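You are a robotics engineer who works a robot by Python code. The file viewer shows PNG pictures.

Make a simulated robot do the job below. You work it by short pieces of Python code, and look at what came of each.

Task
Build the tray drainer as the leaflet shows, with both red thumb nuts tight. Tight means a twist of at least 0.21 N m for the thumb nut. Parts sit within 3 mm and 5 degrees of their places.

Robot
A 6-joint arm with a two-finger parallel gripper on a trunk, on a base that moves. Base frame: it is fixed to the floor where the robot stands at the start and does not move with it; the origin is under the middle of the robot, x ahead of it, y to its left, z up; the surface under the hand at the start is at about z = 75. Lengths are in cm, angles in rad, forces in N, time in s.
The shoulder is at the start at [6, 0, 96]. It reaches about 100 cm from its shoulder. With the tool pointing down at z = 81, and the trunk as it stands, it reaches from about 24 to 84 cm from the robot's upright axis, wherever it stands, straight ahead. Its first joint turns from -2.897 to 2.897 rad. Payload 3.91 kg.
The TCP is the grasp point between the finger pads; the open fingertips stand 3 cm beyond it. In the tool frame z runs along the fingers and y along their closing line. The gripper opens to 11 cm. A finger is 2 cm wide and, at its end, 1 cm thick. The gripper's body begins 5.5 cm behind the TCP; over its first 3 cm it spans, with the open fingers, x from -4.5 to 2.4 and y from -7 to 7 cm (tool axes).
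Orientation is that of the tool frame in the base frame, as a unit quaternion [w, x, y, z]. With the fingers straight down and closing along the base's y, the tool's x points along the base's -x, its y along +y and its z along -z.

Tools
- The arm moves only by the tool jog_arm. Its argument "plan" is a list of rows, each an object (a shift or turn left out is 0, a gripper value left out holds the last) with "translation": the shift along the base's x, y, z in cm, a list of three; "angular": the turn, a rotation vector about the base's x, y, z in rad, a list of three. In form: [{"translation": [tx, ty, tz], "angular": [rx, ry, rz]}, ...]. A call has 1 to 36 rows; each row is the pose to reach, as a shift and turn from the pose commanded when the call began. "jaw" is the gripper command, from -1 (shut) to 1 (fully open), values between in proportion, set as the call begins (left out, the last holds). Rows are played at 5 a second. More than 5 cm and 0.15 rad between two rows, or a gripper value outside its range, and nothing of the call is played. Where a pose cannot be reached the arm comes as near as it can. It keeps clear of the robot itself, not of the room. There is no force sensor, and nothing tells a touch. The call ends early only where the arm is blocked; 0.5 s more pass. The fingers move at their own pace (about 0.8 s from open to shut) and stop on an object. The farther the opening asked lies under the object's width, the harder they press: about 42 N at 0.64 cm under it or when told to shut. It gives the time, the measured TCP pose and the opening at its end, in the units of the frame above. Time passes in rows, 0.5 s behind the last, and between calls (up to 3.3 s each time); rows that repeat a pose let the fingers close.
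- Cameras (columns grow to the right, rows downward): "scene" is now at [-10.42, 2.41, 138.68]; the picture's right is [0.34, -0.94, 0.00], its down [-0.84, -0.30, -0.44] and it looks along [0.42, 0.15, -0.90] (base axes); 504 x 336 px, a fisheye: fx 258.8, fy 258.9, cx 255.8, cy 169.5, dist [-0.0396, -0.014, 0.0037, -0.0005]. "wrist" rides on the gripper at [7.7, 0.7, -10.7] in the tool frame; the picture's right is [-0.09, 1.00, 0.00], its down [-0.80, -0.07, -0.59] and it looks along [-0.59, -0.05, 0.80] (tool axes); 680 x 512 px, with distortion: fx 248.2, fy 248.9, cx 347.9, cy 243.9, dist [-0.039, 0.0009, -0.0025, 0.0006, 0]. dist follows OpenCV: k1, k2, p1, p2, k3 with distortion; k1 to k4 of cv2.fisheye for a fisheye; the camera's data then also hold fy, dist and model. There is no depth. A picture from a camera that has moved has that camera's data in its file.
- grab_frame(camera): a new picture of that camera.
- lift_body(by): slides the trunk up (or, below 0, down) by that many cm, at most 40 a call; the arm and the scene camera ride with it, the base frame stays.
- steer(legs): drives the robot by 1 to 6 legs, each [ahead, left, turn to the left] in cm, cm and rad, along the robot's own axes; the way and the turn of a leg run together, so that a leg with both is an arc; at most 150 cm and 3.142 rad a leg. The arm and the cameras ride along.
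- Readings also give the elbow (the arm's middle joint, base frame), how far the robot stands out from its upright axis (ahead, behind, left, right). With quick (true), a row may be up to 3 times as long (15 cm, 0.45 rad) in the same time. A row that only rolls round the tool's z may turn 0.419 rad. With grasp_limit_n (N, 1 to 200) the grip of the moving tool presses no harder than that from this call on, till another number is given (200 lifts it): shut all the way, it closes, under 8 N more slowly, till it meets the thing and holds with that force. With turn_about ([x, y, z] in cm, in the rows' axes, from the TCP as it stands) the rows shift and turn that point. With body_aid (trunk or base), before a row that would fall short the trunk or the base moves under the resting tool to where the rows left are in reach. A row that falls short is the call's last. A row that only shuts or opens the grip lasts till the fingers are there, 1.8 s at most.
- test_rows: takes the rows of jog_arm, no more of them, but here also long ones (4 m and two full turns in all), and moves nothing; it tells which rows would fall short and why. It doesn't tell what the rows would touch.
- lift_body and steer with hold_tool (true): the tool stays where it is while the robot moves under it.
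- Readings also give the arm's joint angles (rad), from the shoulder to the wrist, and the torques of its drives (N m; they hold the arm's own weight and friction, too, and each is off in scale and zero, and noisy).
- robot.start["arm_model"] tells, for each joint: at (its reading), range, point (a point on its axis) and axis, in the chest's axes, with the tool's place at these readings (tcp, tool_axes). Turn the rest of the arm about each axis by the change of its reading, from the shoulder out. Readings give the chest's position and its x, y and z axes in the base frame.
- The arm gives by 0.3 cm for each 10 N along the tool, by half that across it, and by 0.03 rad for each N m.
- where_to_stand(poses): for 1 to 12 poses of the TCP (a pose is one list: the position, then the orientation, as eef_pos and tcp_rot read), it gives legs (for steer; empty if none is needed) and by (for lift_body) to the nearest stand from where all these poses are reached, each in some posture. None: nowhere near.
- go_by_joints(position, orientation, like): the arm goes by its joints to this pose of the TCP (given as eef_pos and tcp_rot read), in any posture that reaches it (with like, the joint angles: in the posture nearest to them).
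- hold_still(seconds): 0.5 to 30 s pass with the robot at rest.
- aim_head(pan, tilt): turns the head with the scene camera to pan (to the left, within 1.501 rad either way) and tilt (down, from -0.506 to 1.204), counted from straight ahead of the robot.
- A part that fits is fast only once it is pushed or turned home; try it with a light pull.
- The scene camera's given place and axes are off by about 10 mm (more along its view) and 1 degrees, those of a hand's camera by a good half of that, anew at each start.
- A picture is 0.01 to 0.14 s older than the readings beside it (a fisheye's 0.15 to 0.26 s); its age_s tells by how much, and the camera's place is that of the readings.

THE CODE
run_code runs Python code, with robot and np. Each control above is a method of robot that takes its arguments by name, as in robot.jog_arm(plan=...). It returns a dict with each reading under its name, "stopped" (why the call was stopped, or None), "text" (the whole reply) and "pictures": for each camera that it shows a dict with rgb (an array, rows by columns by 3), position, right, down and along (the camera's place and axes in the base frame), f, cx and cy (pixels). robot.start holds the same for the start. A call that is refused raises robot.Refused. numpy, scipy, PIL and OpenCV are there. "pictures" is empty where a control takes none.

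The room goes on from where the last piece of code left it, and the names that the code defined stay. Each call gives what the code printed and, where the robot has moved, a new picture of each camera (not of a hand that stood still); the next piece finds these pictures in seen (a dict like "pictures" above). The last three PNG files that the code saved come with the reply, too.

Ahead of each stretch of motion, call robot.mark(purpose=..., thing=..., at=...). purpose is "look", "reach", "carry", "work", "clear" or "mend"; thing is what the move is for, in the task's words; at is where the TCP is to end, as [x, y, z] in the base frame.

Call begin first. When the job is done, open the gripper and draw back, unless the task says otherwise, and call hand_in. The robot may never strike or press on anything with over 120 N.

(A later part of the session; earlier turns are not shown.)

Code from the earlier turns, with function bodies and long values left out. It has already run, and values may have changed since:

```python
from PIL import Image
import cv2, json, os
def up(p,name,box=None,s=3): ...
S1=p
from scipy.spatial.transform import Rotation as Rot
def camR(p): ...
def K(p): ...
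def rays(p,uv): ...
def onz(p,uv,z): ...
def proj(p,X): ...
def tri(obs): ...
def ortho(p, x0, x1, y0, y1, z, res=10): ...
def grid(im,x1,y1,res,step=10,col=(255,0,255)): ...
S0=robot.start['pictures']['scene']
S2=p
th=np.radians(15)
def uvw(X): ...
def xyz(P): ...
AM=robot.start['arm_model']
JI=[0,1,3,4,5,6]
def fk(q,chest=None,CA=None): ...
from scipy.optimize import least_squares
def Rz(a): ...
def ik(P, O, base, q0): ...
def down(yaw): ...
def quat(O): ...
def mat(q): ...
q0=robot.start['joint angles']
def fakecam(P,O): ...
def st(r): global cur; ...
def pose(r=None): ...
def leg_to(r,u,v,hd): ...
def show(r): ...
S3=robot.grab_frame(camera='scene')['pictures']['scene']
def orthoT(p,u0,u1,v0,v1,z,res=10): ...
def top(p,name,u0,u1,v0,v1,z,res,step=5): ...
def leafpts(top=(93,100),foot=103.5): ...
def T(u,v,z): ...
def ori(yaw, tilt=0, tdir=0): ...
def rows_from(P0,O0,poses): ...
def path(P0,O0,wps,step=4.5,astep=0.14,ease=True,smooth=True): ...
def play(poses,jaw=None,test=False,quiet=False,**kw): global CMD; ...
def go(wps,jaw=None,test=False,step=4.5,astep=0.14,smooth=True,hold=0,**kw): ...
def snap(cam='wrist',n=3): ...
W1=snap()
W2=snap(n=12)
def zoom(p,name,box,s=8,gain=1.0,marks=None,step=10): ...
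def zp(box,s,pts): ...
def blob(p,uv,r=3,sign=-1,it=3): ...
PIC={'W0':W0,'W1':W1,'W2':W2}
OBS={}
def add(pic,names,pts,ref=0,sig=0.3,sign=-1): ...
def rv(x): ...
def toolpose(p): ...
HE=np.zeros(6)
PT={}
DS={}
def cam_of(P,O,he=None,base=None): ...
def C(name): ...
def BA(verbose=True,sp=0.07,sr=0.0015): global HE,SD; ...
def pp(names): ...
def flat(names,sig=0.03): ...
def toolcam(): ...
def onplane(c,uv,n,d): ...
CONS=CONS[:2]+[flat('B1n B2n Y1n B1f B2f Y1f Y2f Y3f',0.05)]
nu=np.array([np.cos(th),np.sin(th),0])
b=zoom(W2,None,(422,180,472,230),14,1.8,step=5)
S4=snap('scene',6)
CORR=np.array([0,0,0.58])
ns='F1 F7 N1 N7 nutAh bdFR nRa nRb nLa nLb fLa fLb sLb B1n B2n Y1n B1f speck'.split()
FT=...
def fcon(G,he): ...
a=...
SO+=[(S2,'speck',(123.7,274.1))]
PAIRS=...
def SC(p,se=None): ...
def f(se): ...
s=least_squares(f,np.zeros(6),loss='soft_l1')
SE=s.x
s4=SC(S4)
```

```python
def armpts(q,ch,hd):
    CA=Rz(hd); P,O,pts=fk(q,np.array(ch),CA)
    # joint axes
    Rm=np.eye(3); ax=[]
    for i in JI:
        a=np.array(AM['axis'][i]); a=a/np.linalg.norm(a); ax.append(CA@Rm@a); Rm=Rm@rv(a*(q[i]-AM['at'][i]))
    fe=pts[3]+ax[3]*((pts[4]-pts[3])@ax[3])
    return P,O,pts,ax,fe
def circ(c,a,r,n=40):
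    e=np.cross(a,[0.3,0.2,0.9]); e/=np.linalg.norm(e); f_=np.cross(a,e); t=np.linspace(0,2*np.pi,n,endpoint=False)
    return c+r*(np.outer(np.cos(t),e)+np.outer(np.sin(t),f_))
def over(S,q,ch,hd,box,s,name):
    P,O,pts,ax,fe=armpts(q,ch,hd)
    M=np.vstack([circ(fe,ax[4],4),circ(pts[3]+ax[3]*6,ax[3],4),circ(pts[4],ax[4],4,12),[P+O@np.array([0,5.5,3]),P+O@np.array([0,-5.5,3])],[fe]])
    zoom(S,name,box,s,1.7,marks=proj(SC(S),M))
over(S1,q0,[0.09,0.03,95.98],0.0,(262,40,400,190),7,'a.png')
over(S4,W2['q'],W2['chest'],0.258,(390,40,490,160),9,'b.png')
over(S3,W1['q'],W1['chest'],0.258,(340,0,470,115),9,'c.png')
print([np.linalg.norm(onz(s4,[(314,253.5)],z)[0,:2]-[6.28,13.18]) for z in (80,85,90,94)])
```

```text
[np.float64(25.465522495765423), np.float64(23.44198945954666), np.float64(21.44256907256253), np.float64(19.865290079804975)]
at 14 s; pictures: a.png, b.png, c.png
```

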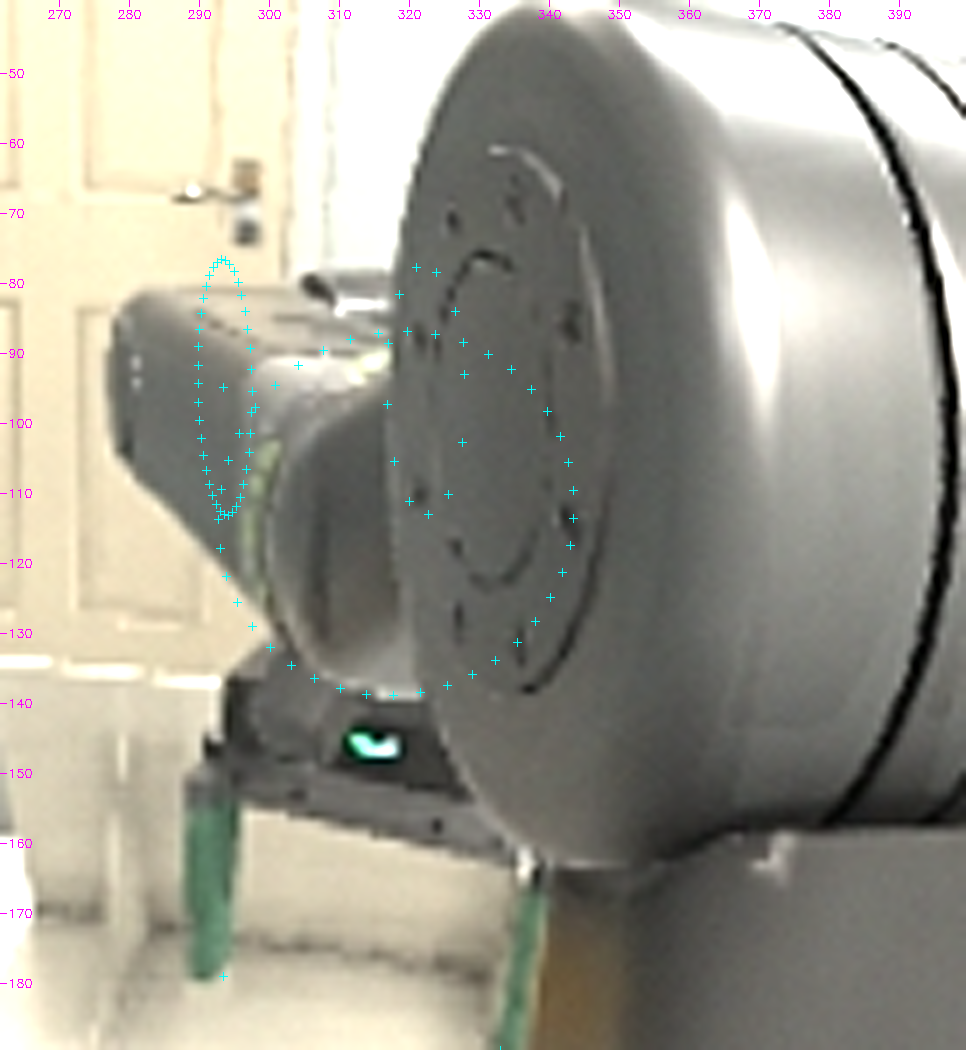

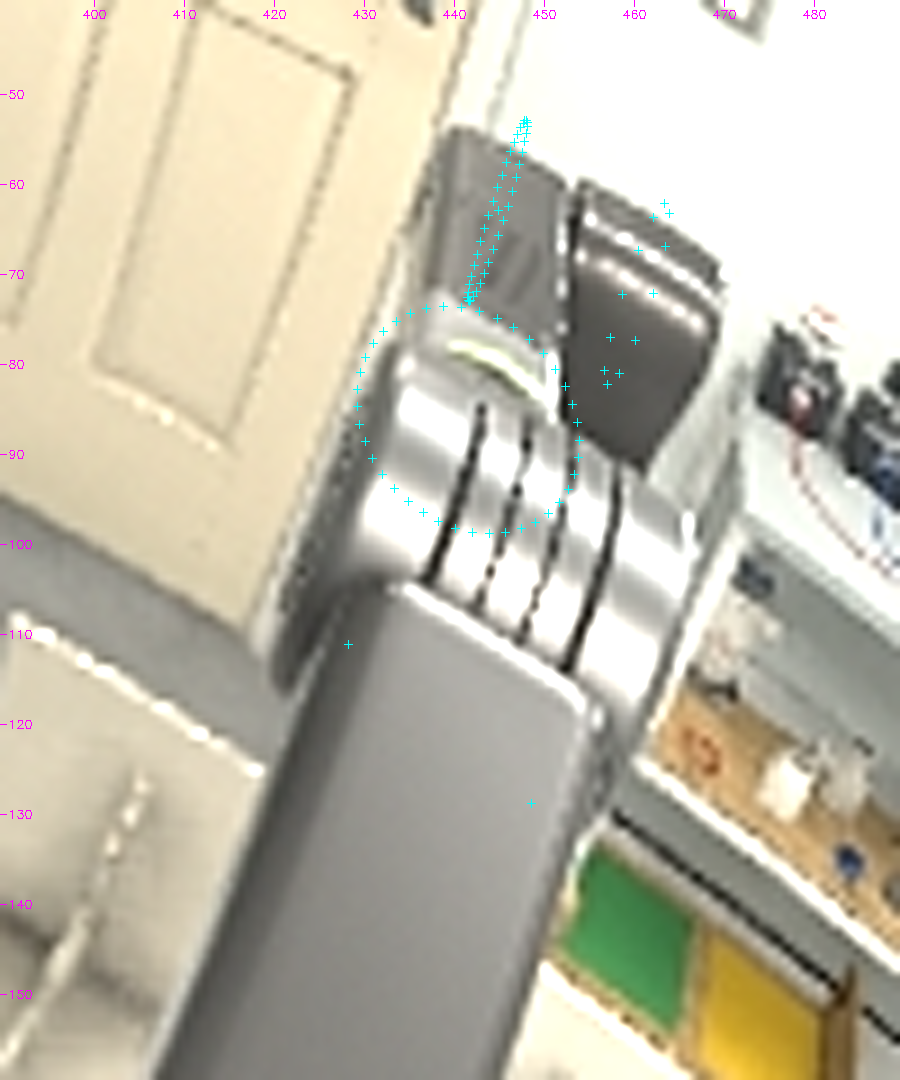

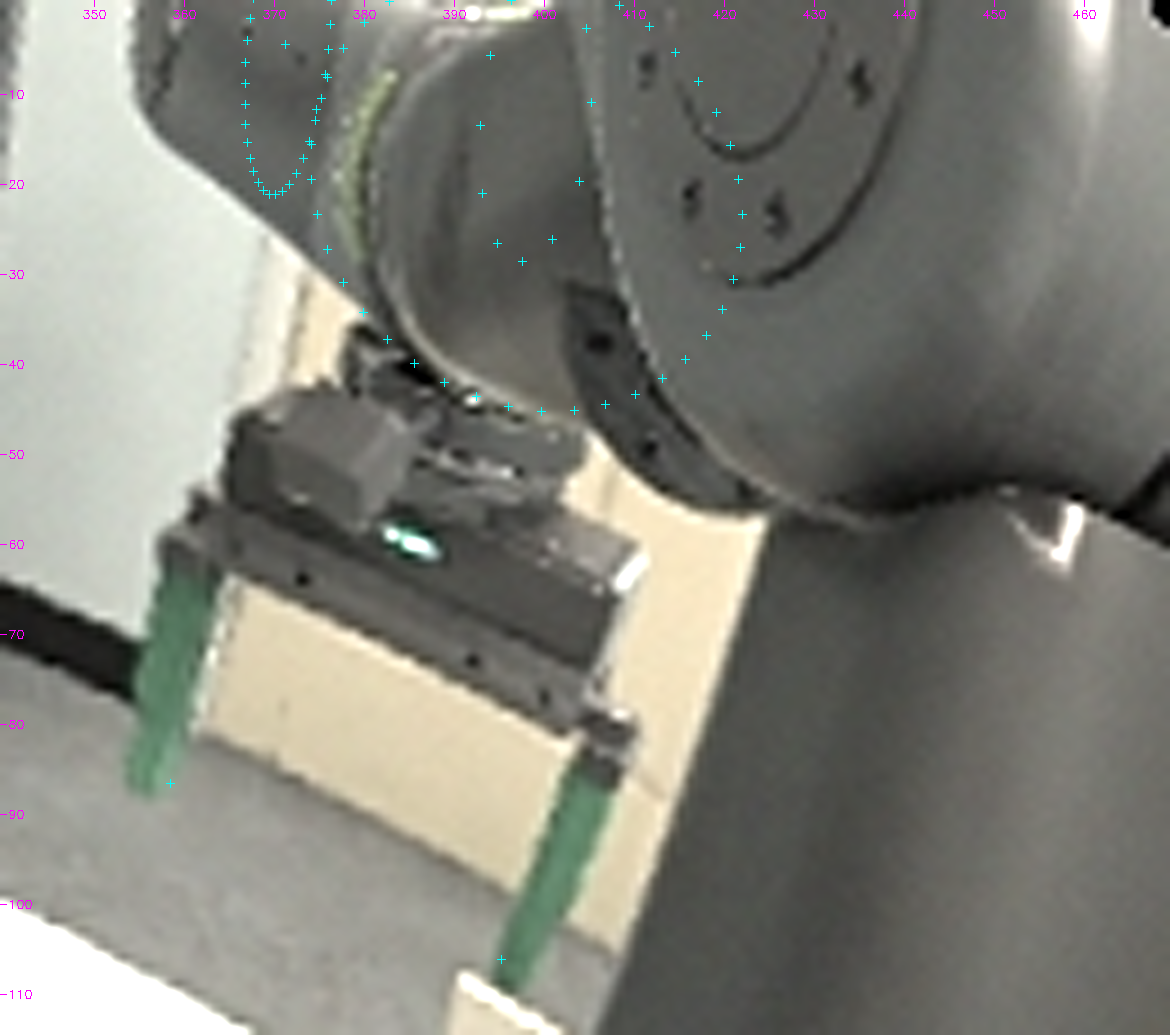

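```python
def seg(a,b,d=0.7): 
    a=np.array(a,float);b=np.array(b,float); n=max(2,int(np.linalg.norm(b-a)/d)+1); return a+(b-a)*np.linspace(0,1,n)[:,None]
def hoop(a,b,top,r=2.0):
    a=np.array(a,float); b=np.array(b,float); e=(b-a); e[2]=0; e/=np.linalg.norm(e); Z=np.array([0,0,1.])
    A=np.r_[a[:2],top]; B=np.r_[b[:2],top]; t=np.linspace(0,np.pi/2,6)[:,None]
    return np.vstack([seg(a,A-r*Z),A+r*(e-Z)+r*(-np.cos(t)*e+np.sin(t)*Z),seg(A+r*e,B-r*e),B+r*(-e-Z)+r*(np.sin(t)*e+np.cos(t)*Z),seg(B-r*Z,b)])
OB={}
for i,(n_,tp) in enumerate([('B1',92.7),('B2',92.7),('Y1',87.7),('Y2',87.7),('Y3',87.7)]):
    OB[n_]=(hoop(T(66.9+.05*i,44.6+4.22*i,78.5),T(82.9+.06*i,44.5+4.22*i,78.5),tp),0.35)
OB['cup']=(np.vstack([circ(T(73.5,71.5,z),np.array([0,0,1.]),2.6,24) for z in (77,79,81,83,84.9)]),0.0)
OB['stand']=(np.vstack([seg(T(103.5-11*a,-12,75.5+25*a),T(103.5-11*a,29,75.5+25*a),1) for a in np.linspace(0,1,14)]+[seg(T(86,v,75.5),T(95,v,95)) for v in (21,-4)]),0.3)
OB['studs']=(np.vstack([seg(PT['sLb'],PT['sLt']),seg(PT['sRb'],PT['sRt'])]),0.4)
def dseg(X,a,b):
    d=b-a; t=np.clip((X-a)@d/(d@d),0,1); return np.linalg.norm(X-a-t[:,None]*d,axis=1)
def dbox(X,lo,hi):
    d=np.maximum(np.array(lo)-X,X-np.array(hi)); return np.linalg.norm(np.maximum(d,0),axis=1)+np.minimum(d.max(1),0)
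def clear(q,base,gap=4,skip=(),P=None,O=None):
    P_,O_,pts,ax,fe=armpts(q,[base[0],base[1],base[3]],base[2])
    if P is None: P,O=P_,O_
    out=[]
    for k,(X,r) in OB.items():
        if k in skip: continue
        L=(X-P)@O; w=(pts[4]-fe)/np.linalg.norm(pts[4]-fe)
        d={'fore':dseg(X,pts[3]-8*ax[3],fe)-4.2,'elbow':dseg(X,pts[2]-5*ax[2],pts[2]+5*ax[2])-6.5,'wrist':dseg(X,fe-1.5*w,pts[4]+1.5*w)-4.2,'neck':dseg(X,pts[4],P-11*O[:,2])-4.0,
           'body':dbox(L,(-4.5,-max(5.7,gap/2+1.6),-10.5),(2.4,max(5.7,gap/2+1.6),-5.5)),'cam':dbox(L,(2,-1.8,-15),(10.5,3.2,-9.5)),
           'fing':np.minimum(dbox(L,(-1,gap/2,-5.5),(1,gap/2+1.5,3)),dbox(L,(-1,-gap/2-1.5,-5.5),(1,-gap/2,3)))}
        out+=[(round(float(v.min()-r),1),k,p_) for p_,v in d.items()]
    return sorted(out)[:3]
def railori(ang,pitch,roll):
    # ang: rail's direction (world yaw of its +v end); camera over the +v end
    e=np.array([np.cos(ang),np.sin(ang),0]); n=np.array([np.sin(ang),-np.cos(ang),0]); Z=np.array([0,0,1.])
    O=np.stack([e,np.cross(-Z,e),-Z],1)
    return rv(-e*roll)@rv(n*pitch)@O
def rail(a,b):
    A,B=PT[a],PT[b]; return (A+B)/2,np.arctan2(B[1]-A[1],B[0]-A[0])
bxy=T(13.3,30,0)
for nm,(a,b) in {'near':('N1','N7'),'far':('F1','F7')}.items():
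    c,ang=rail(a,b); e=np.array([np.cos(ang),np.sin(ang),0])
    print(nm,uvw(c),uvw(railori(ang,0.3,0.1)[:,2]))
    for cz in (102,108):
      base=(bxy[0],bxy[1],th+0.25,cz)
      for off in ((0,) if nm=='near' else (0,-3,-6)):
        for pitch in (0,0.2,0.35,0.5):
            for roll in np.arange(0,0.4,0.01):
                O=railori(ang,pitch,roll); G=c+off*e+[0,0,-1.3]; P=G-O[:,2]*1.9
                q,er=ik(P,O,base,[-0.3,1.3,0,.3,0,1.4,1.8])
                if er<0.01 and q[3]>0.14: print(' cz',cz,'off',off,'pitch',pitch,'roll %.2f'%roll,q,clear(q,base)[:2]); break
```

```text
near [[90.27 65.88 78.17]] [[ 0.12  0.29 -0.95]]
 cz 102 off 0 pitch 0 roll 0.04 [-0.29  1.54  0.    0.14 -0.02  1.42  2.19] [(0.5, 'Y3', 'body'), (4.4, 'Y2', 'body')]
 cz 102 off 0 pitch 0.2 roll 0.00 [-0.23  1.48  0.    0.27  0.18  1.29  2.09] [(0.7, 'Y3', 'body'), (2.5, 'Y2', 'body')]
 cz 102 off 0 pitch 0.35 roll 0.00 [-0.19  1.43  0.    0.37  0.33  1.18  1.99] [(0.7, 'Y3', 'body'), (1.0, 'Y2', 'body')]
 cz 102 off 0 pitch 0.5 roll 0.00 [-0.15  1.41  0.    0.44  0.5   1.11  1.86] [(0.5, 'Y2', 'body'), (0.7, 'Y3', 'body')]
 cz 108 off 0 pitch 0 roll 0.07 [-0.29  1.62  0.    0.16 -0.04  1.31  2.2 ] [(0.3, 'Y3', 'body'), (4.2, 'Y3', 'neck')]
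 cz 108 off 0 pitch 0.2 roll 0.00 [-0.23  1.57  0.    0.22  0.18  1.24  2.08] [(0.7, 'Y3', 'body'), (2.5, 'Y2', 'body')]
 cz 108 off 0 pitch 0.35 roll 0.00 [-0.19  1.53  0.    0.33  0.34  1.13  1.97] [(0.7, 'Y3', 'body'), (1.0, 'Y2', 'body')]
 cz 108 off 0 pitch 0.5 roll 0.00 [-0.15  1.51  0.    0.39  0.51  1.06  1.83] [(0.5, 'Y2', 'body'), (0.7, 'Y3', 'body')]
far [[97.6  66.73 78.17]] [[ 0.1   0.29 -0.95]]
 cz 102 off 0 pitch 0.2 roll 0.31 [-0.24  1.56  0.    0.15  0.03  1.07  2.03] [(5.1, 'Y3', 'body'), (5.9, 'Y2', 'body')]
 cz 102 off 0 pitch 0.35 roll 0.26 [-0.19  1.55  0.    0.14  0.23  1.08  1.91] [(5.7, 'Y3', 'body'), (6.1, 'B2', 'fore')]
 cz 102 off 0 pitch 0.5 roll 0.23 [-0.15  1.55  0.    0.14  0.42  1.08  1.79] [(5.0, 'B2', 'fore'), (6.0, 'Y3', 'body')]
 cz 102 off -3 pitch 0 roll 0.33 [-0.26  1.57  0.    0.15 -0.18  1.14  2.14] [(4.7, 'Y3', 'body'), (5.2, 'Y2', 'body')]
 cz 102 off -3 pitch 0.2 roll 0.25 [-0.2   1.55  0.    0.15  0.08  1.14  1.99] [(5.7, 'Y3', 'body'), (5.8, 'Y2', 'body')]
 cz 102 off -3 pitch 0.35 roll 0.21 [-0.15  1.54  0.    0.15  0.26  1.13  1.88] [(5.5, 'B2', 'fore'), (6.1, 'Y3', 'body')]
 cz 102 off -3 pitch 0.5 roll 0.18 [-0.11  1.54  0.    0.15  0.44  1.14  1.77] [(4.6, 'B2', 'fore'), (6.1, 'B1', 'fore')]
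 cz 102 off -6 pitch 0 roll 0.27 [-0.22  1.56  0.    0.16 -0.13  1.19  2.09] [(5.4, 'Y2', 'body'), (5.4, 'Y3', 'body')]
 cz 102 off -6 pitch 0.2 roll 0.20 [-0.16  1.54  0.    0.15  0.11  1.19  1.94] [(5.6, 'B2', 'fore'), (6.3, 'Y2', 'body')]
 cz 102 off -6 pitch 0.35 roll 0.16 [-0.11  1.54  0.    0.14  0.29  1.2   1.85] [(5.0, 'B2', 'fore'), (6.5, 'B1', 'fore')]
 cz 102 off -6 pitch 0.5 roll 0.14 [-0.07  1.54  0.    0.15  0.46  1.19  1.75] [(4.0, 'B2', 'fore'), (5.5, 'B1', 'fore')]
 cz 108 off 0 pitch 0.2 roll 0.34 [-0.24  1.64  0.    0.15  0.02  0.96  2.04] [(4.8, 'Y3', 'body'), (5.7, 'Y2', 'body')]
 cz 108 off 0 pitch 0.35 roll 0.30 [-0.2   1.62  0.    0.15  0.23  0.95  1.89] [(5.3, 'Y3', 'body'), (5.8, 'Y2', 'body')]
 cz 108 off 0 pitch 0.5 roll 0.27 [-0.15  1.63  0.    0.14  0.43  0.97  1.74] [(5.6, 'Y3', 'body'), (6.1, 'Y2', 'body')]
 cz 108 off -3 pitch 0 roll 0.36 [-0.26  1.65  0.    0.16 -0.21  1.03  2.18] [(4.4, 'Y3', 'body'), (4.9, 'Y2', 'body')]
 cz 108 off -3 pitch 0.2 roll 0.28 [-0.2   1.63  0.    0.15  0.07  1.03  1.98] [(5.3, 'Y3', 'body'), (5.5, 'Y2', 'body')]
 cz 108 off -3 pitch 0.35 roll 0.24 [-0.16  1.62  0.    0.15  0.26  1.03  1.85] [(5.8, 'Y3', 'body'), (5.9, 'Y2', 'body')]
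 cz 108 off -3 pitch 0.5 roll 0.22 [-0.11  1.62  0.    0.15  0.45  1.03  1.72] [(5.7, 'B2', 'fore'), (6.1, 'Y3', 'body')]
 cz 108 off -6 pitch 0 roll 0.29 [-0.22  1.64  0.    0.14 -0.15  1.1   2.1 ] [(5.2, 'Y2', 'body'), (5.2, 'Y3', 'body')]
 cz 108 off -6 pitch 0.2 roll 0.22 [-0.16  1.62  0.    0.14  0.1   1.1   1.94] [(6.0, 'Y3', 'body'), (6.1, 'Y2', 'body')]
 cz 108 off -6 pitch 0.35 roll 0.19 [-0.11  1.62  0.    0.15  0.29  1.09  1.82] [(6.2, 'B2', 'fore'), (6.4, 'Y2', 'body')]
 cz 108 off -6 pitch 0.5 roll 0.18 [-0.07  1.61  0.    0.16  0.47  1.08  1.69] [(4.9, 'B2', 'fore'), (6.5, 'Y2', 'body')]
at 14 s; pictures: none, as the robot has not moved
```

```python
c,ang=rail('N1','N7')
robot.mark(purpose="reach", thing="first rail", at=(c+[0,0,1]).round(1).tolist())
L=leg_to(cur,13.2,30,th+0.25); print(L)
show(st(robot.steer(legs=[L])))
if not cur['stopped']:
    show(st(robot.lift_body(by=-8)))
CMD=list(pose()); STANCE=2
def shot(name,n=3):
    p=snap('wrist',n); p['stance']=STANCE; PIC[name]=p; return p
W3=shot('W3'); c3=C('W3')
zoom(W3,'a.png',(0,0,680,300),2.3,1.2,marks=proj(c3,list(PT.values())),step=50)
```

```text
[6.085038976730848, 18.323104097666185, 0.24779938779914934]
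t 16.0 stopped None TCP uvw [ 95.09  49.28 108.89] rot(err from down, table axes) [-3.131, -0.094, 0.024] gap 11.04
   q [-0.07, 1.239, 0.0, 0.229, -0.007, 1.574, -2.836] tau [-0.11, -29.93, 0.0, -8.49, -0.67, -0.08, -0.07] base [13.29 30.05] 0.511 chest z 111.94
t 17.6 stopped None TCP uvw [ 95.06  49.14 100.86] rot(err from down, table axes) [-3.131, -0.094, 0.026] gap 11.04
   q [-0.07, 1.241, 0.0, 0.225, -0.005, 1.576, -2.836] tau [-0.4, -29.62, -0.16, -8.01, -0.64, -0.21, -0.05] base [13.29 30.06] 0.509 chest z 104.09
at 18 s; pictures: scene, wrist, a.png
```

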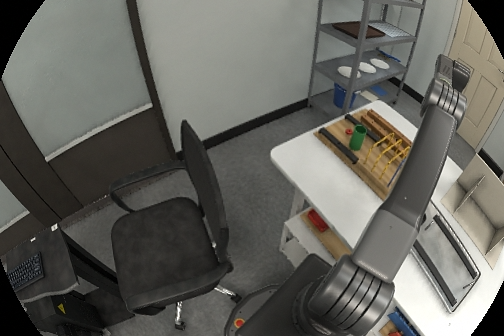

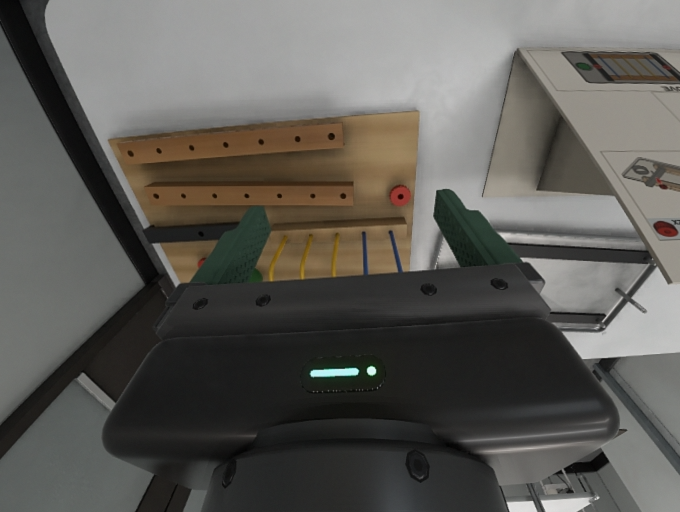

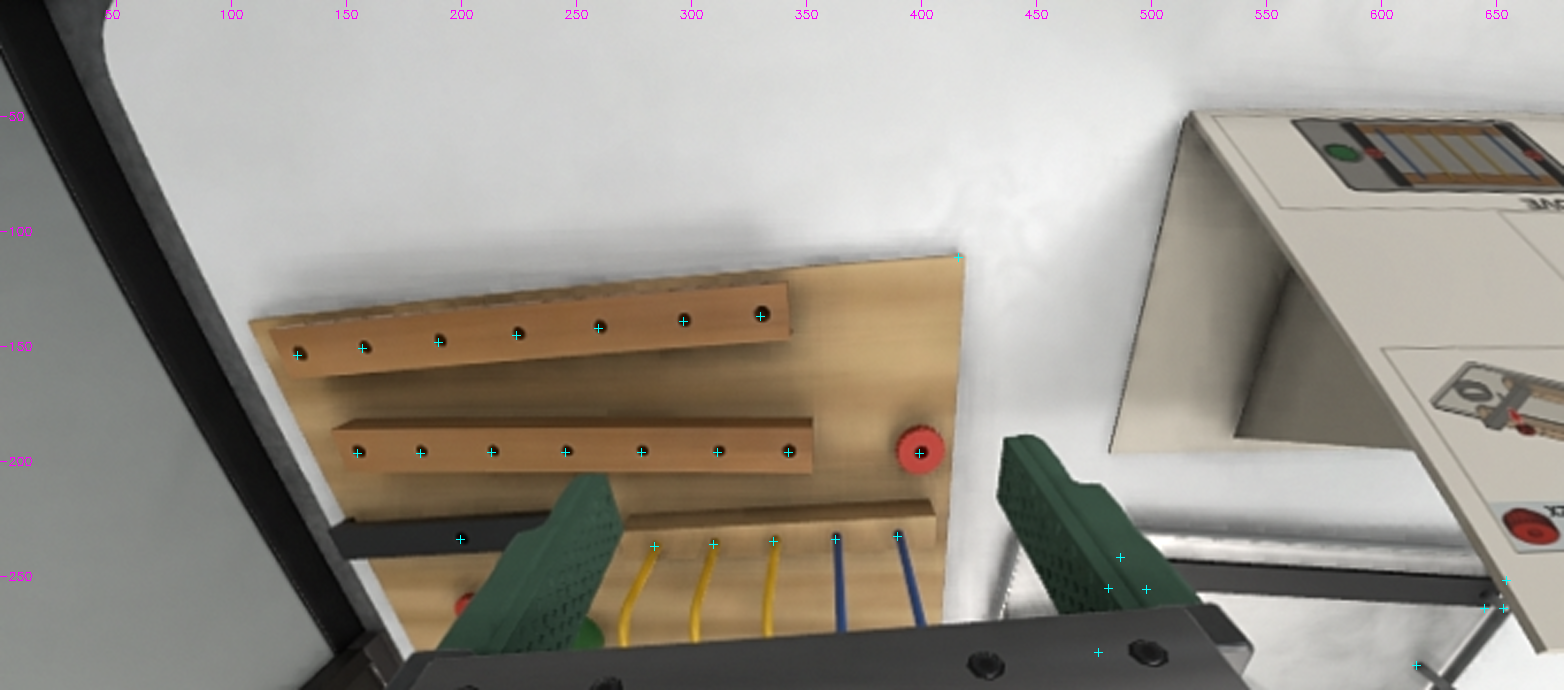

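```python
def auto(pic,names,r=None,sig=0.25,dia=0.9,maxd=4):
    c=C(pic)
    for n_ in names.split():
        uv=proj(c,PT[n_])[0]; rr=r or max(2.6,0.5*dia*248/((PT[n_]-c['position'])@c['along'])+1.8)
        b=blob(PIC[pic],uv,rr,-1,5)
        if np.hypot(*(np.array(b)-uv))<maxd: OBS[(pic,n_)]=(b,sig)
        else: print('skip',n_,b,uv)
auto('W3','F1 F2 F3 F4 F5 F6 F7 N1 N2 N3 N4 N5 N6 N7 barFh nutAh')
add('W3','bdFR',[(417.5,110.3)],0,0.8)
REF=2; DS.pop(2,None)
BA(); pp('F1 F2 F3 F4 F5 F6 F7 N1 N4 N7 nRa nLa fLb sLb sRb sLt nutAh bdFR')
for a_,b_ in (('F1','F7'),('N1','N7'),('F2','F6'),('pNR','pNL'),('pFR','pFL'),('sRb','sLb')): print(a_,b_,np.linalg.norm(PT[a_]-PT[b_]))
zoom(W3,'a.png',(280,100,430,245),9,1.5,marks=proj(C('W3'),list(PT.values())))
```

```text
HE [0.1226, -0.0554, -0.64, -0.0013, 0.0032, 0.005] sd [0.0495, 0.0362, 0.0598, 0.0012, 0.0018, 0.0022] cost 10.8 DS {0: array([ 0.01, -0.01,  0.  ]), 1: array([ 0.05, -0.04, -0.02])}
W0 rms 0.13 dp [0.0, -0.0, 0.0] [-0.0001, -0.0001, 0.0006] []
W1 rms 0.16 dp [0.0, 0.03, -0.03] [0.0, 0.0003, -0.0004] []
W2 rms 0.14 dp [0.01, -0.04, -0.0] [-0.0005, -0.0001, 0.0002] []
W3 rms 0.04 dp [-0.01, 0.01, 0.03] [0.0005, 0.0002, -0.0002] []
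F1 [97.51 52.13 78.11] [0.08 0.08 0.14]
F2 [97.56 56.64 78.11] [0.09 0.09 0.14]
F3 [97.62 61.64 78.11] [0.09 0.1  0.14]
F4 [97.7  66.65 78.11] [0.1  0.11 0.14]
F5 [97.76 71.64 78.11] [0.11 0.12 0.14]
F6 [97.84 76.62 78.12] [0.12 0.13 0.14]
F7 [97.89 81.14 78.11] [0.13 0.15 0.14]
N1 [89.28 51.33 78.11] [0.08 0.08 0.14]
N4 [90.36 65.81 78.11] [0.1  0.1  0.14]
N7 [91.44 80.27 78.11] [0.12 0.14 0.14]
nRa [55.69 -1.97 75.59] [0.14 0.14 0.17]
nLa [59.9  29.79 75.59] [0.1  0.11 0.17]
fLb [78.42 27.31 75.59] [0.14 0.12 0.17]
sLb [68.92 27.05 75.23] [0.11 0.11 0.19]
sRb [65.12 -1.77 75.1 ] [0.15 0.13 0.21]
sLt [68.74 27.04 81.49] [0.19 0.18 0.36]
nutAh [88.27 42.83 77.27] [0.08 0.08 0.14]
bdFR [99.46 40.47 75.29] [0.11 0.11 0.2 ]
F1 F7 29.01681470644396
N1 N7 29.017609712722752
F2 F6 19.98552666208856
pNR pNL 29.159510259947474
pFR pFL 29.088842539160886
sRb sLb 29.06982219641611
at 18 s; pictures: a.png
```

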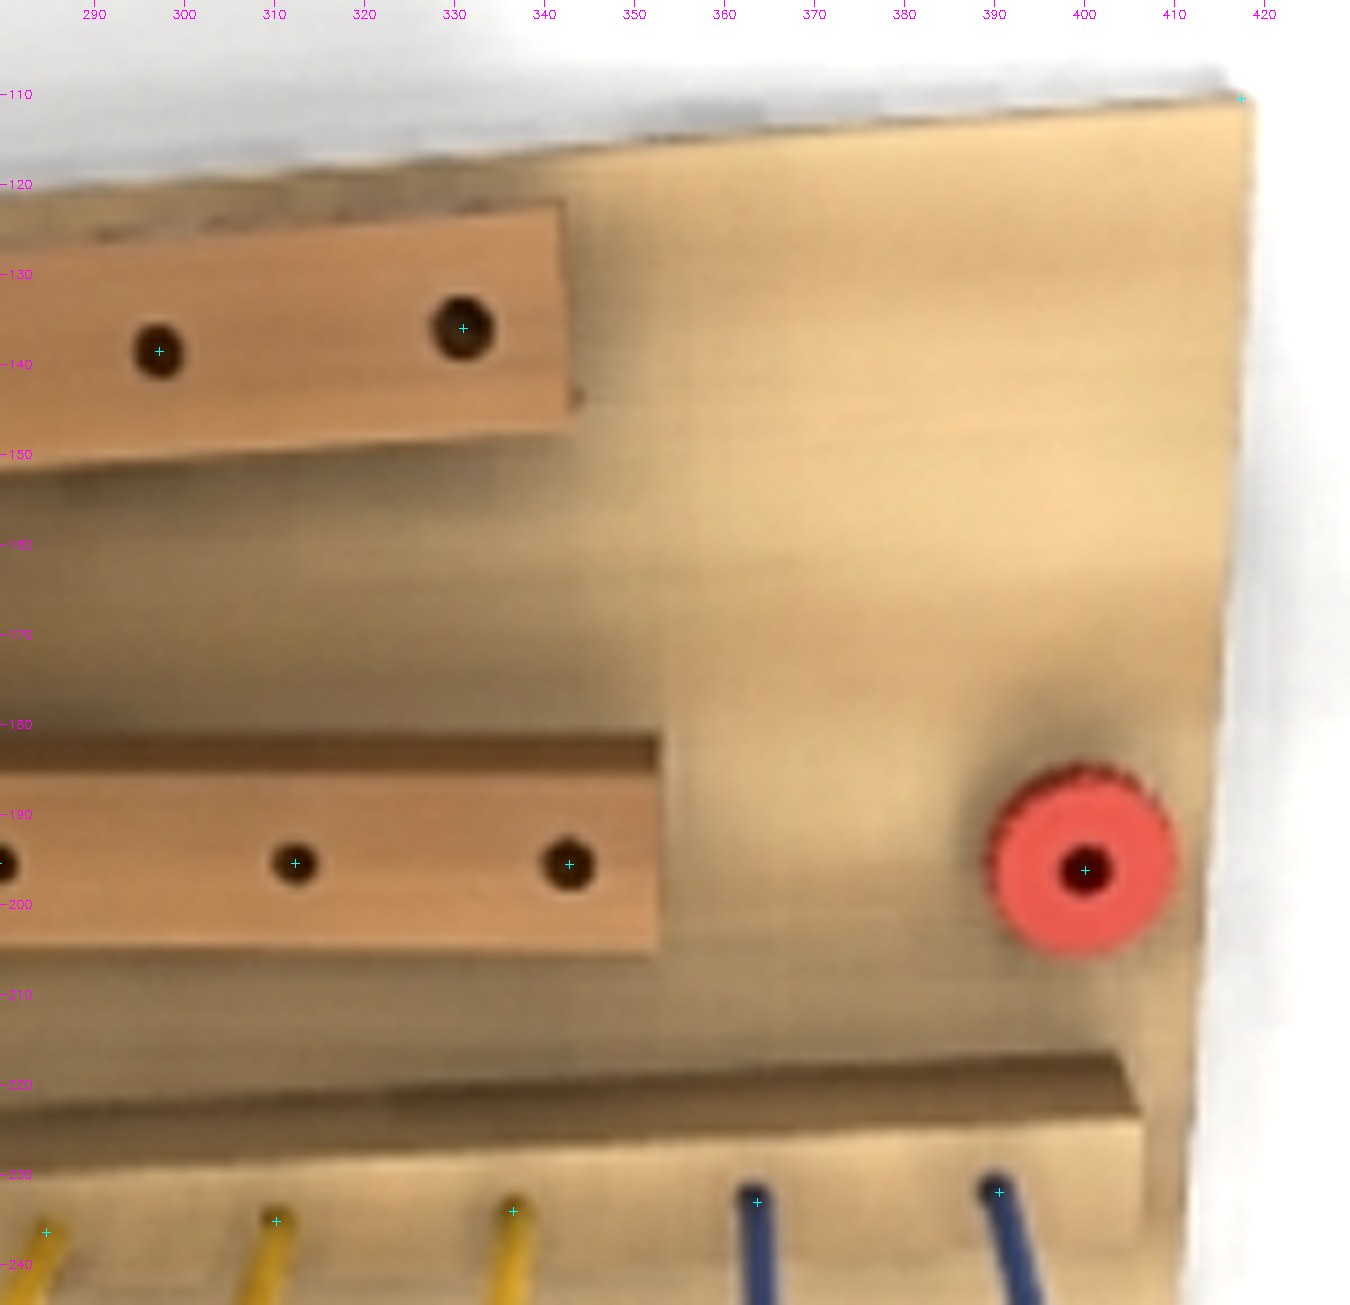

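```python
c3=C('W3')
X=onz(c3,zp((280,100),9,[(558,206),(568,428),(660,773),(658,952)]),78.11); print(uvw(X),np.linalg.norm(X[0]-X[1]),np.linalg.norm(X[2]-X[3]))
print('bottom edge',uvw(onplane(c3,zp((280,100),9,[(660,734)]),nu,uvw(X[2])[0,0])))
def basenow():
    x,y,h=cur['robot x, y, heading']; return (x,y,h,cur['chest position'][2])
def check(wps,gap=4,skip=(),step=4.5,start=None,verbose=False,base=None):
    s=start or CMD; ps=path(s[0],s[1],wps,step); q=np.array(cur['joint angles']); worst=[]; qs=[]; em=0; base=base or basenow()
    for P,O in ps:
        q,er=ik(P,O,base,q); qs.append(q); em=max(em,er); w=clear(q,base,gap,skip,P,O)[0]; worst.append(w)
        if verbose: print(uvw(P)[0],q,w)
    qs=np.array(qs); print(len(ps),'rows; ik err %.2f'%em,'min elbow %.2f'%qs[:,3].min(),'q end',qs[-1],'worst',min(worst))
def jw(g): return 2*g/11.04-1
FLIP=Rz(np.pi)
c,ang=rail('N1','N7')
Og=railori(ang,0.18,0)@FLIP
Pg=c+[0,0,-1.1]-Og[:,2]*2.0
print(uvw(Pg),uvw(Pg+3*Og[:,2]))
wp=[(Pg+[0,0,9],Og),(Pg+[0,0,3],Og,4),(Pg,Og,2)]
check(wp,4.8); go(wp,test=True);
```

```text
[[99.01 50.6  78.11]
 [96.02 50.74 78.11]
 [90.7  49.76 78.11]
 [87.66 50.01 78.11]] 2.997308368487682 3.0458639429132064
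bottom edge [[90.7  49.79 76.02]]
[[90.33 65.45 78.98]] [[90.37 65.98 76.02]]
16 rows; ik err 0.00 min elbow 0.11 q end [-0.24  1.51  0.    0.24  0.16  1.29 -1.05] worst (1.1, 'Y3', 'body')
every row is in reach
at 18 s; pictures: scene, wrist
```

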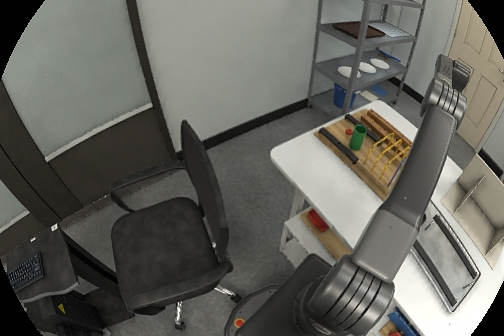

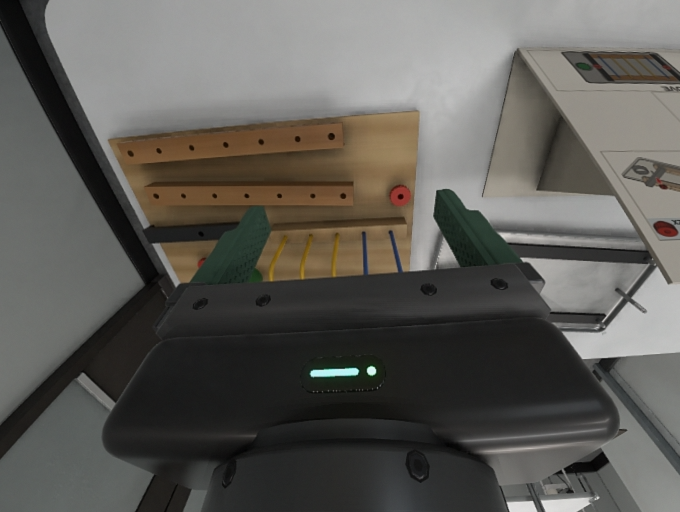

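```python
def vert(c,uv,X):
    # height at which the pixel's ray passes the upright through X
    d=rays(c,[uv])[0]; o=c['position']; t=((X-o)[:2]@d[:2])/(d[:2]@d[:2]); Y=o+t*d; return Y[2],np.linalg.norm((Y-X)[:2])
c2=C('W2')
for tp,bt in (((655,222),(708,197)),((718,300),(763,277)),((846,433),(886,407)),((895,512),(931,477))):
    X=onz(c2,zp((30,155),6,[tp]),78.11)[0]; print(vert(c2,zp((30,155),6,[bt])[0],X))
robot.mark(purpose="reach", thing="first rail", at=Pg.round(1).tolist())
go([(Pg+[0,0,9],Og),(Pg+[0,0,3.2],Og,3.5)],jaw=jw(4.8))
W4=shot('W4')
zoom(W4,'a.png',(0,0,680,300),2.3,1.2,marks=proj(C('W4'),list(PT.values())),step=50)
```

```text
(np.float64(75.71869540683849), np.float64(0.013696950463832713))
(np.float64(75.99445114938598), np.float64(0.042877203034381514))
(np.float64(75.98242641468133), np.float64(0.07927905540671337))
(np.float64(75.77446930866236), np.float64(0.12826290669965137))
t 21.7 stopped None TCP uvw [90.28 65.65 82.21] rot(err from down, table axes) [1.496, -0.014, 0.177] gap 4.8
   q [-0.244, 1.445, 0.0, 0.293, 0.157, 1.309, -1.038] tau [-0.57, -31.21, 0.19, -7.55, -0.5, 0.06, -0.05] base [13.29 30.06] 0.509 chest z 104.09
   meas-cmd uvw [-0.05  0.21  0.03]
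at 22 s; pictures: scene, wrist, a.png
```

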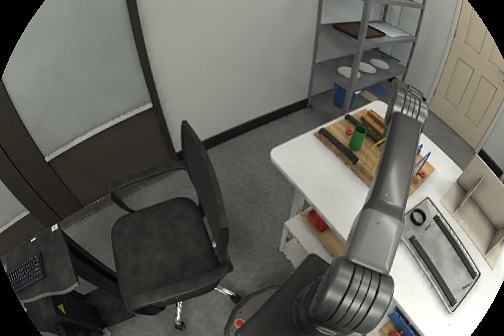

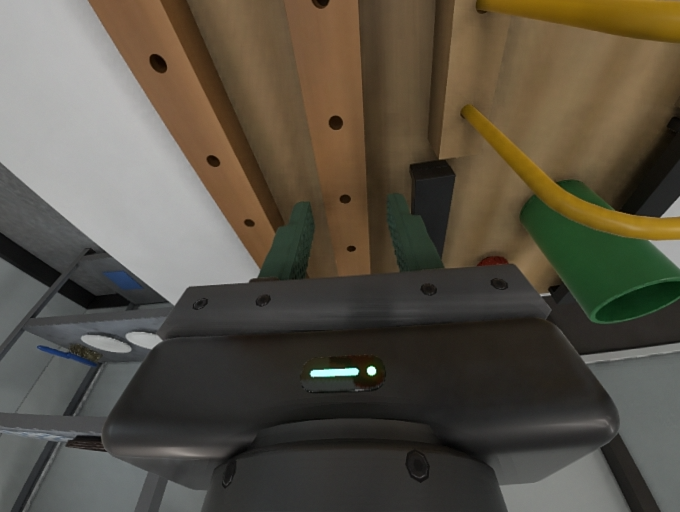

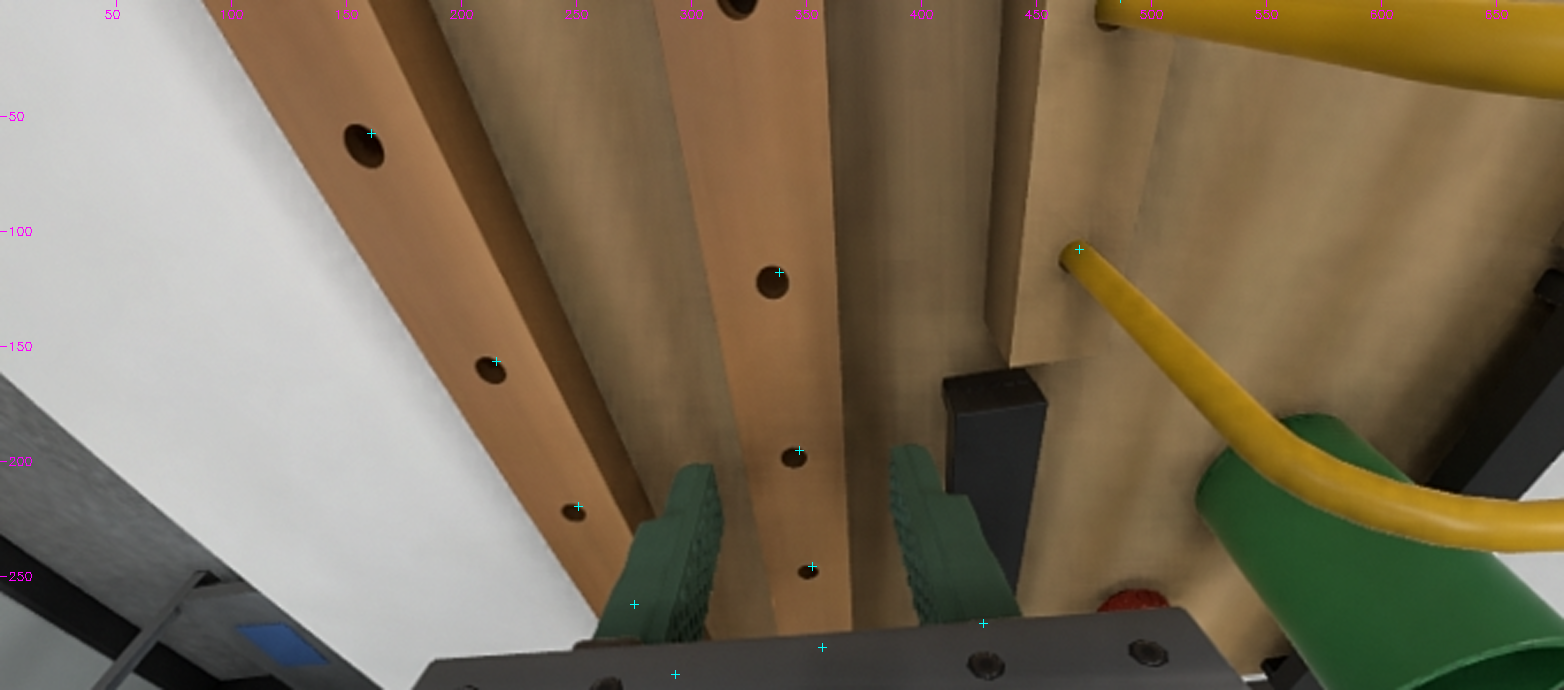

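```python
def hole(p,uv,r):
    # centre of the dark opening by half-level contour and ellipse fit
    g=p['rgb'].astype(np.float32).mean(2); s=8
    for it in range(2):
        x0,y0=int(round(uv[0])),int(round(uv[1])); R_=int(r*1.6+3)
        a=cv2.getRectSubPix(g,(2*R_+1,2*R_+1),(x0,y0)); b=cv2.resize(a,None,fx=s,fy=s,interpolation=cv2.INTER_CUBIC)
        bg=np.median(np.r_[a[0],a[-1],a[:,0],a[:,-1]]); fg=np.percentile(a[a<bg*0.7],30) if (a<bg*0.7).sum()>2 else a.min()
        m=(b<0.62*bg+0.38*fg).astype(np.uint8); cs,_=cv2.findContours(m,cv2.RETR_EXTERNAL,cv2.CHAIN_APPROX_NONE)
        cs=[c_ for c_ in cs if len(c_)>20]; cc=min(cs,key=lambda c_: np.linalg.norm(c_[:,0].mean(0)-b.shape[0]/2))
        (ex,ey),(A,B),an=cv2.fitEllipse(cc); uv=(x0-R_+(ex+.5)/s-.5,y0-R_+(ey+.5)/s-.5)
    return uv,((cc[:,0]+.5)/s-.5+[x0-R_,y0-R_])
def holeC(pic,X,dia=0.75,c=None,uv=None):
    c=c or C(pic); u0=proj(c,X)[0] if uv is None else uv; r=0.5*dia*248/((X-c['position'])@c['along'])
    _,cn=hole(PIC[pic],u0,r); Y=onz(c,cn,X[2])[:,:2]
    s=least_squares(lambda x: np.linalg.norm(Y-x[:2],axis=1)-x[2],np.r_[Y.mean(0),dia/2],loss='soft_l1',f_scale=0.02)
    return tuple(proj(c,np.r_[s.x[:2],X[2]])[0]),2*s.x[2]
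def auto2(pic,names,dia=0.75,sig=0.3):
    for n_ in names.split():
        uv,d=holeC(pic,PT[n_],dia); print(n_,(np.array(uv)-proj(C(pic),PT[n_])[0]).round(1),round(d,2),end='; '); OBS[(pic,n_)]=(uv,sig)
    print()
auto2('W4','F3 F4 F5 N3 N4 N5')
BA(); pp('F1 F4 F7 N1 N4 N7 nRa nLa')
c4=C('W4'); print('tool',uvw(c4['P']),uvw(c4['P']-CMD[0]),Rot.from_matrix(c4['O']@CMD[1].T).as_rotvec().round(4).tolist())
cF,angF=rail('F1','F7'); nF=np.array([np.sin(angF),-np.cos(angF),0])
print('far rail near face',uvw(onplane(c4,zp((0,0),2.3,[(393,50),(457,50),(560,385),(599,385)]),nF,cF@nF-1.5)))
zoom(W4,'a.png',(150,0,500,285),4.5,1.8,step=20)
```

```text
F3 [-2.7  4.1] 0.77; F4 [-2.2  3. ] 0.78; F5 [ 9.7 11.2] 1.29; N3 [-2.9  4.6] 0.77; N4 [-2.5  3.3] 0.76; N5 [-2.2  2.6] 0.75; 
HE [0.1446, -0.0321, -0.6711, -0.0011, 0.0032, 0.0066] sd [0.0457, 0.0332, 0.0565, 0.0011, 0.0017, 0.0018] cost 123.5 DS {0: array([0.02, 0.08, 0.01]), 1: array([ 0.07,  0.03, -0.  ])}
W0 rms 0.14 dp [0.0, 0.02, 0.02] [0.0006, -0.0004, 0.0006] []
W1 rms 0.17 dp [0.02, 0.05, -0.01] [0.0007, -0.0002, -0.0003] []
W2 rms 0.49 dp [-0.0, -0.04, 0.01] [-0.0001, 0.0001, 0.0009] [('F5', [-0.1, 3.1])]
W3 rms 1.01 dp [0.01, 0.04, 0.06] [0.0018, -0.0002, 0.0002] [('F5', [-3.5, 4.7])]
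W4 rms 1.23 dp [-0.03, -0.07, -0.09] [-0.0006, 0.0004, -0.0012] [('F5', [-1.8, -3.9])]
F1 [97.59 52.17 78.23] [0.06 0.07 0.11]
F4 [97.8  66.65 78.23] [0.06 0.08 0.11]
F7 [98.01 81.18 78.23] [0.08 0.12 0.11]
N1 [89.37 51.38 78.22] [0.06 0.07 0.11]
N4 [90.48 65.83 78.24] [0.06 0.08 0.11]
N7 [91.55 80.31 78.23] [0.08 0.11 0.11]
nRa [55.7  -1.84 75.67] [0.14 0.13 0.16]
nLa [59.96 29.9  75.67] [0.1  0.1  0.16]
tool [[90.23 65.59 82.21]] [[-0.11  0.15  0.03]] [-0.0027, 0.0002, -0.002]
far rail near face [[96.13 55.45 78.18]
 [96.14 55.66 75.54]
 [96.24 62.46 78.05]
 [96.25 63.76 75.77]]
at 22 s; pictures: a.png
```

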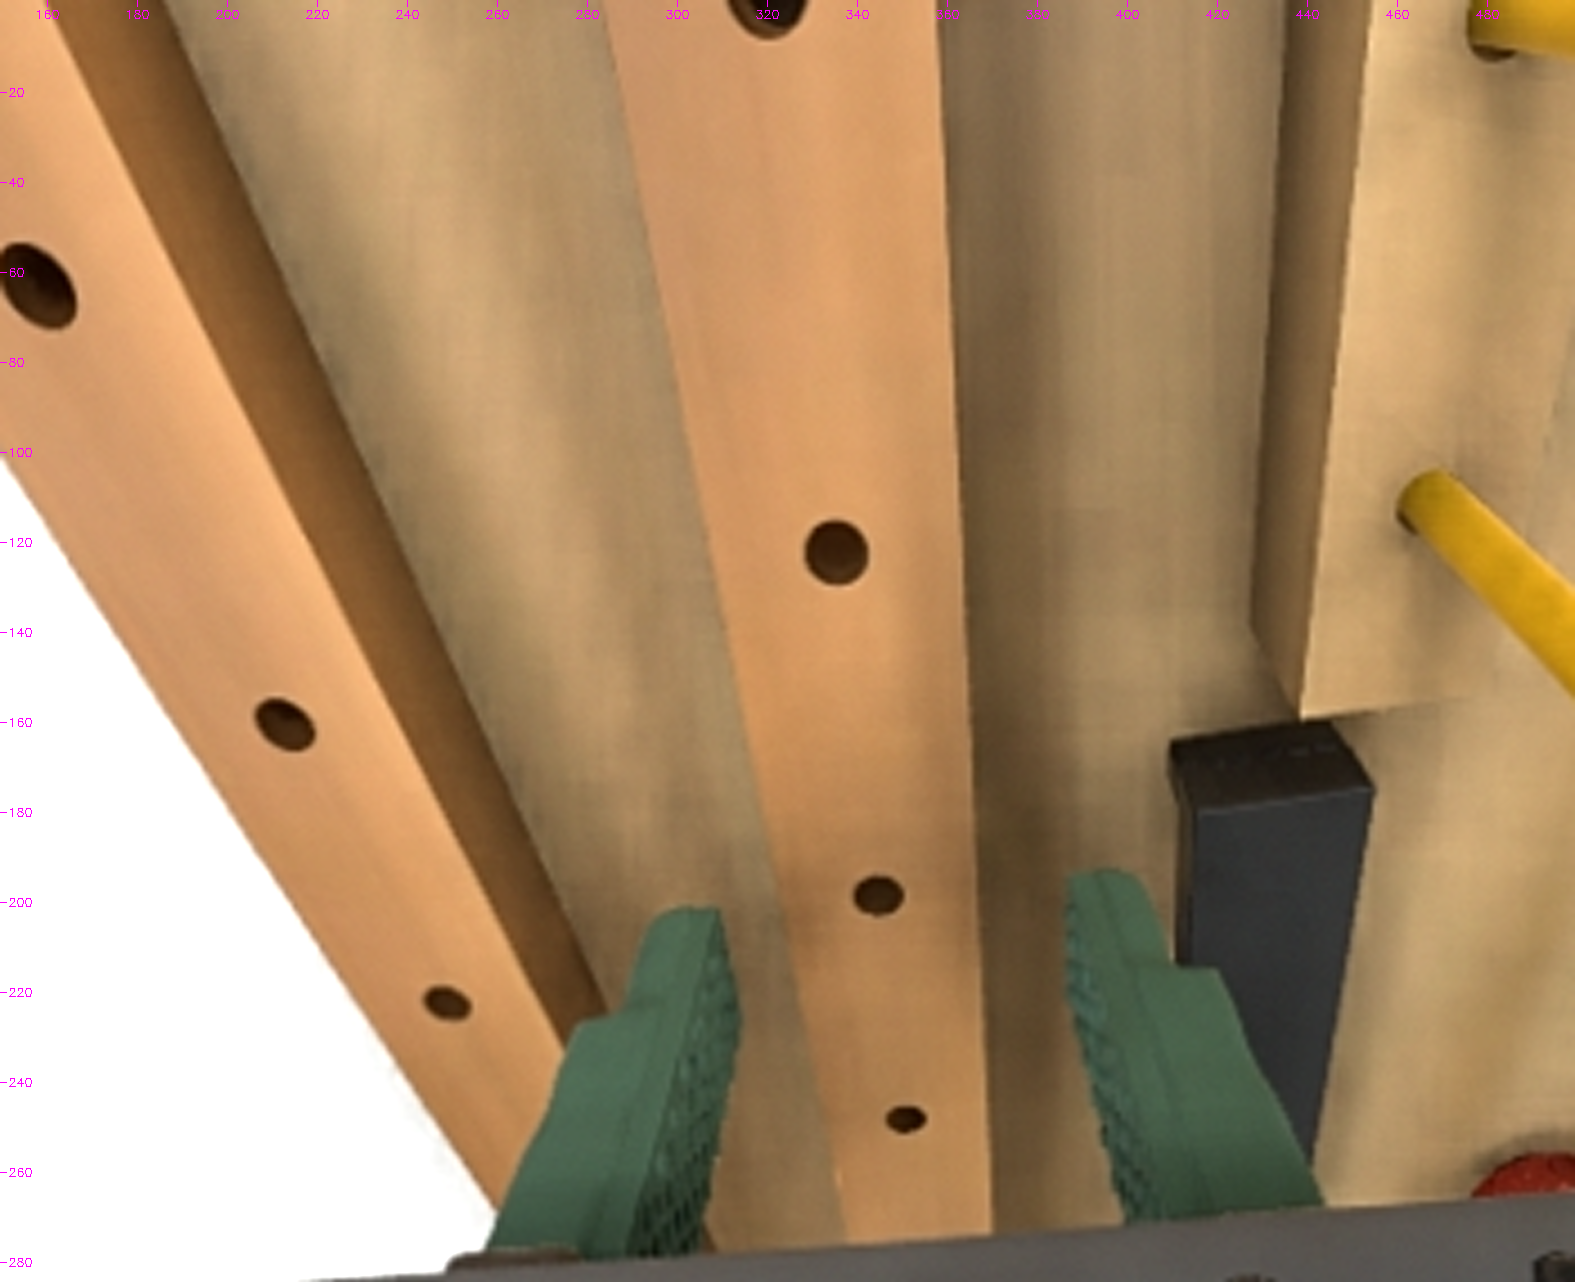

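```python
OBS[('W4','F5')]=(blob(W4,(249,222.2),7),0.3)
FT+=[((309.7,201.0),(0.97,-2.4,3.0)),((386.4,194.2),(0.97,2.4,3.0))]
BA(); print(fcon(None,HE)*0.7); pp('F1 F4 F7 N1 N4 N7 nRa nLa')
c4=C('W4'); BIAS=c4['P']-CMD[0]; RB=Rot.from_matrix(c4['O']@CMD[1].T).as_rotvec(); print(uvw(BIAS),RB.round(4).tolist())
c,ang=rail('N1','N7'); Og=railori(ang,0.18,0)@FLIP
Pg=c+[0,0,-0.85]-Og[:,2]*2.0
go([(Pg-BIAS*0.7,Og,1.6)])
W5=shot('W5')
play([tuple(CMD)],jaw=-1)
W6=shot('W6')
a=zoom(W5,None,(180,0,500,290),2.4,1.5,step=20); b=zoom(W6,None,(180,0,500,290),2.4,1.5,step=20); Image.fromarray(np.hstack([a,b])).save('a.png')
```

```text
HE [0.1745, -0.0379, -0.6596, -0.0015, 0.0015, 0.0068] sd [0.0427, 0.0299, 0.0544, 0.0011, 0.0017, 0.0018] cost 422.5 DS {0: array([-0.  ,  0.08,  0.  ]), 1: array([ 0.06,  0.03, -0.01])}
W0 rms 0.13 dp [-0.0, 0.02, 0.01] [0.0001, 0.0001, 0.0006] []
W1 rms 0.16 dp [0.0, 0.04, -0.03] [0.0001, 0.0004, -0.0006] []
W2 rms 1.16 dp [0.01, -0.04, 0.01] [-0.0005, 0.0, -0.0001] [('F5', [0.5, -7.8])]
W3 rms 2.49 dp [0.05, 0.06, 0.06] [0.0008, 0.0001, -0.0011] [('F5', [8.7, -11.6])]
W4 rms 8.70 dp [-0.06, -0.09, -0.04] [0.0004, -0.0001, 0.0012] [('F5', [1.0, 30.1])]
[ 0.04  0.06 -0.09 -0.17 -0.24  0.32 -0.29  0.36  0.48  0.05 -0.64  0.15]
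F1 [97.59 52.14 78.24] [0.06 0.07 0.1 ]
F4 [97.81 66.67 78.23] [0.07 0.08 0.1 ]
F7 [98.05 81.12 78.24] [0.09 0.12 0.11]
N1 [89.37 51.37 78.23] [0.06 0.07 0.1 ]
N4 [90.47 65.84 78.23] [0.06 0.08 0.11]
N7 [91.59 80.27 78.23] [0.09 0.11 0.11]
nRa [55.69 -1.83 75.7 ] [0.14 0.13 0.16]
nLa [59.95 29.88 75.7 ] [0.1  0.1  0.16]
[[-0.14  0.14  0.08]] [-0.0016, -0.0004, 0.0005]
t 22.5 stopped None TCP uvw [90.49 65.45 79.29] rot(err from down, table axes) [1.498, -0.014, 0.177] gap 4.8
   q [-0.241, 1.496, 0.0, 0.262, 0.159, 1.288, -1.045] tau [-0.38, -31.77, -0.12, -7.69, -0.58, -0.13, -0.07] base [13.29 30.06] 0.509 chest z 104.0
   meas-cmd uvw [-0.06  0.08 -0.  ]
t 23.6 stopped None TCP uvw [90.49 65.46 79.31] rot(err from down, table axes) [1.496, -0.01, 0.176] gap 3.02
   q [-0.241, 1.499, 0.0, 0.257, 0.157, 1.295, -1.045] tau [-0.7, -30.52, 0.02, -7.86, -0.74, -0.17, -0.03] base [13.29 30.06] 0.509 chest z 104.0
   meas-cmd uvw [-0.07  0.09  0.02]
at 24 s; pictures: scene, wrist, a.png
```

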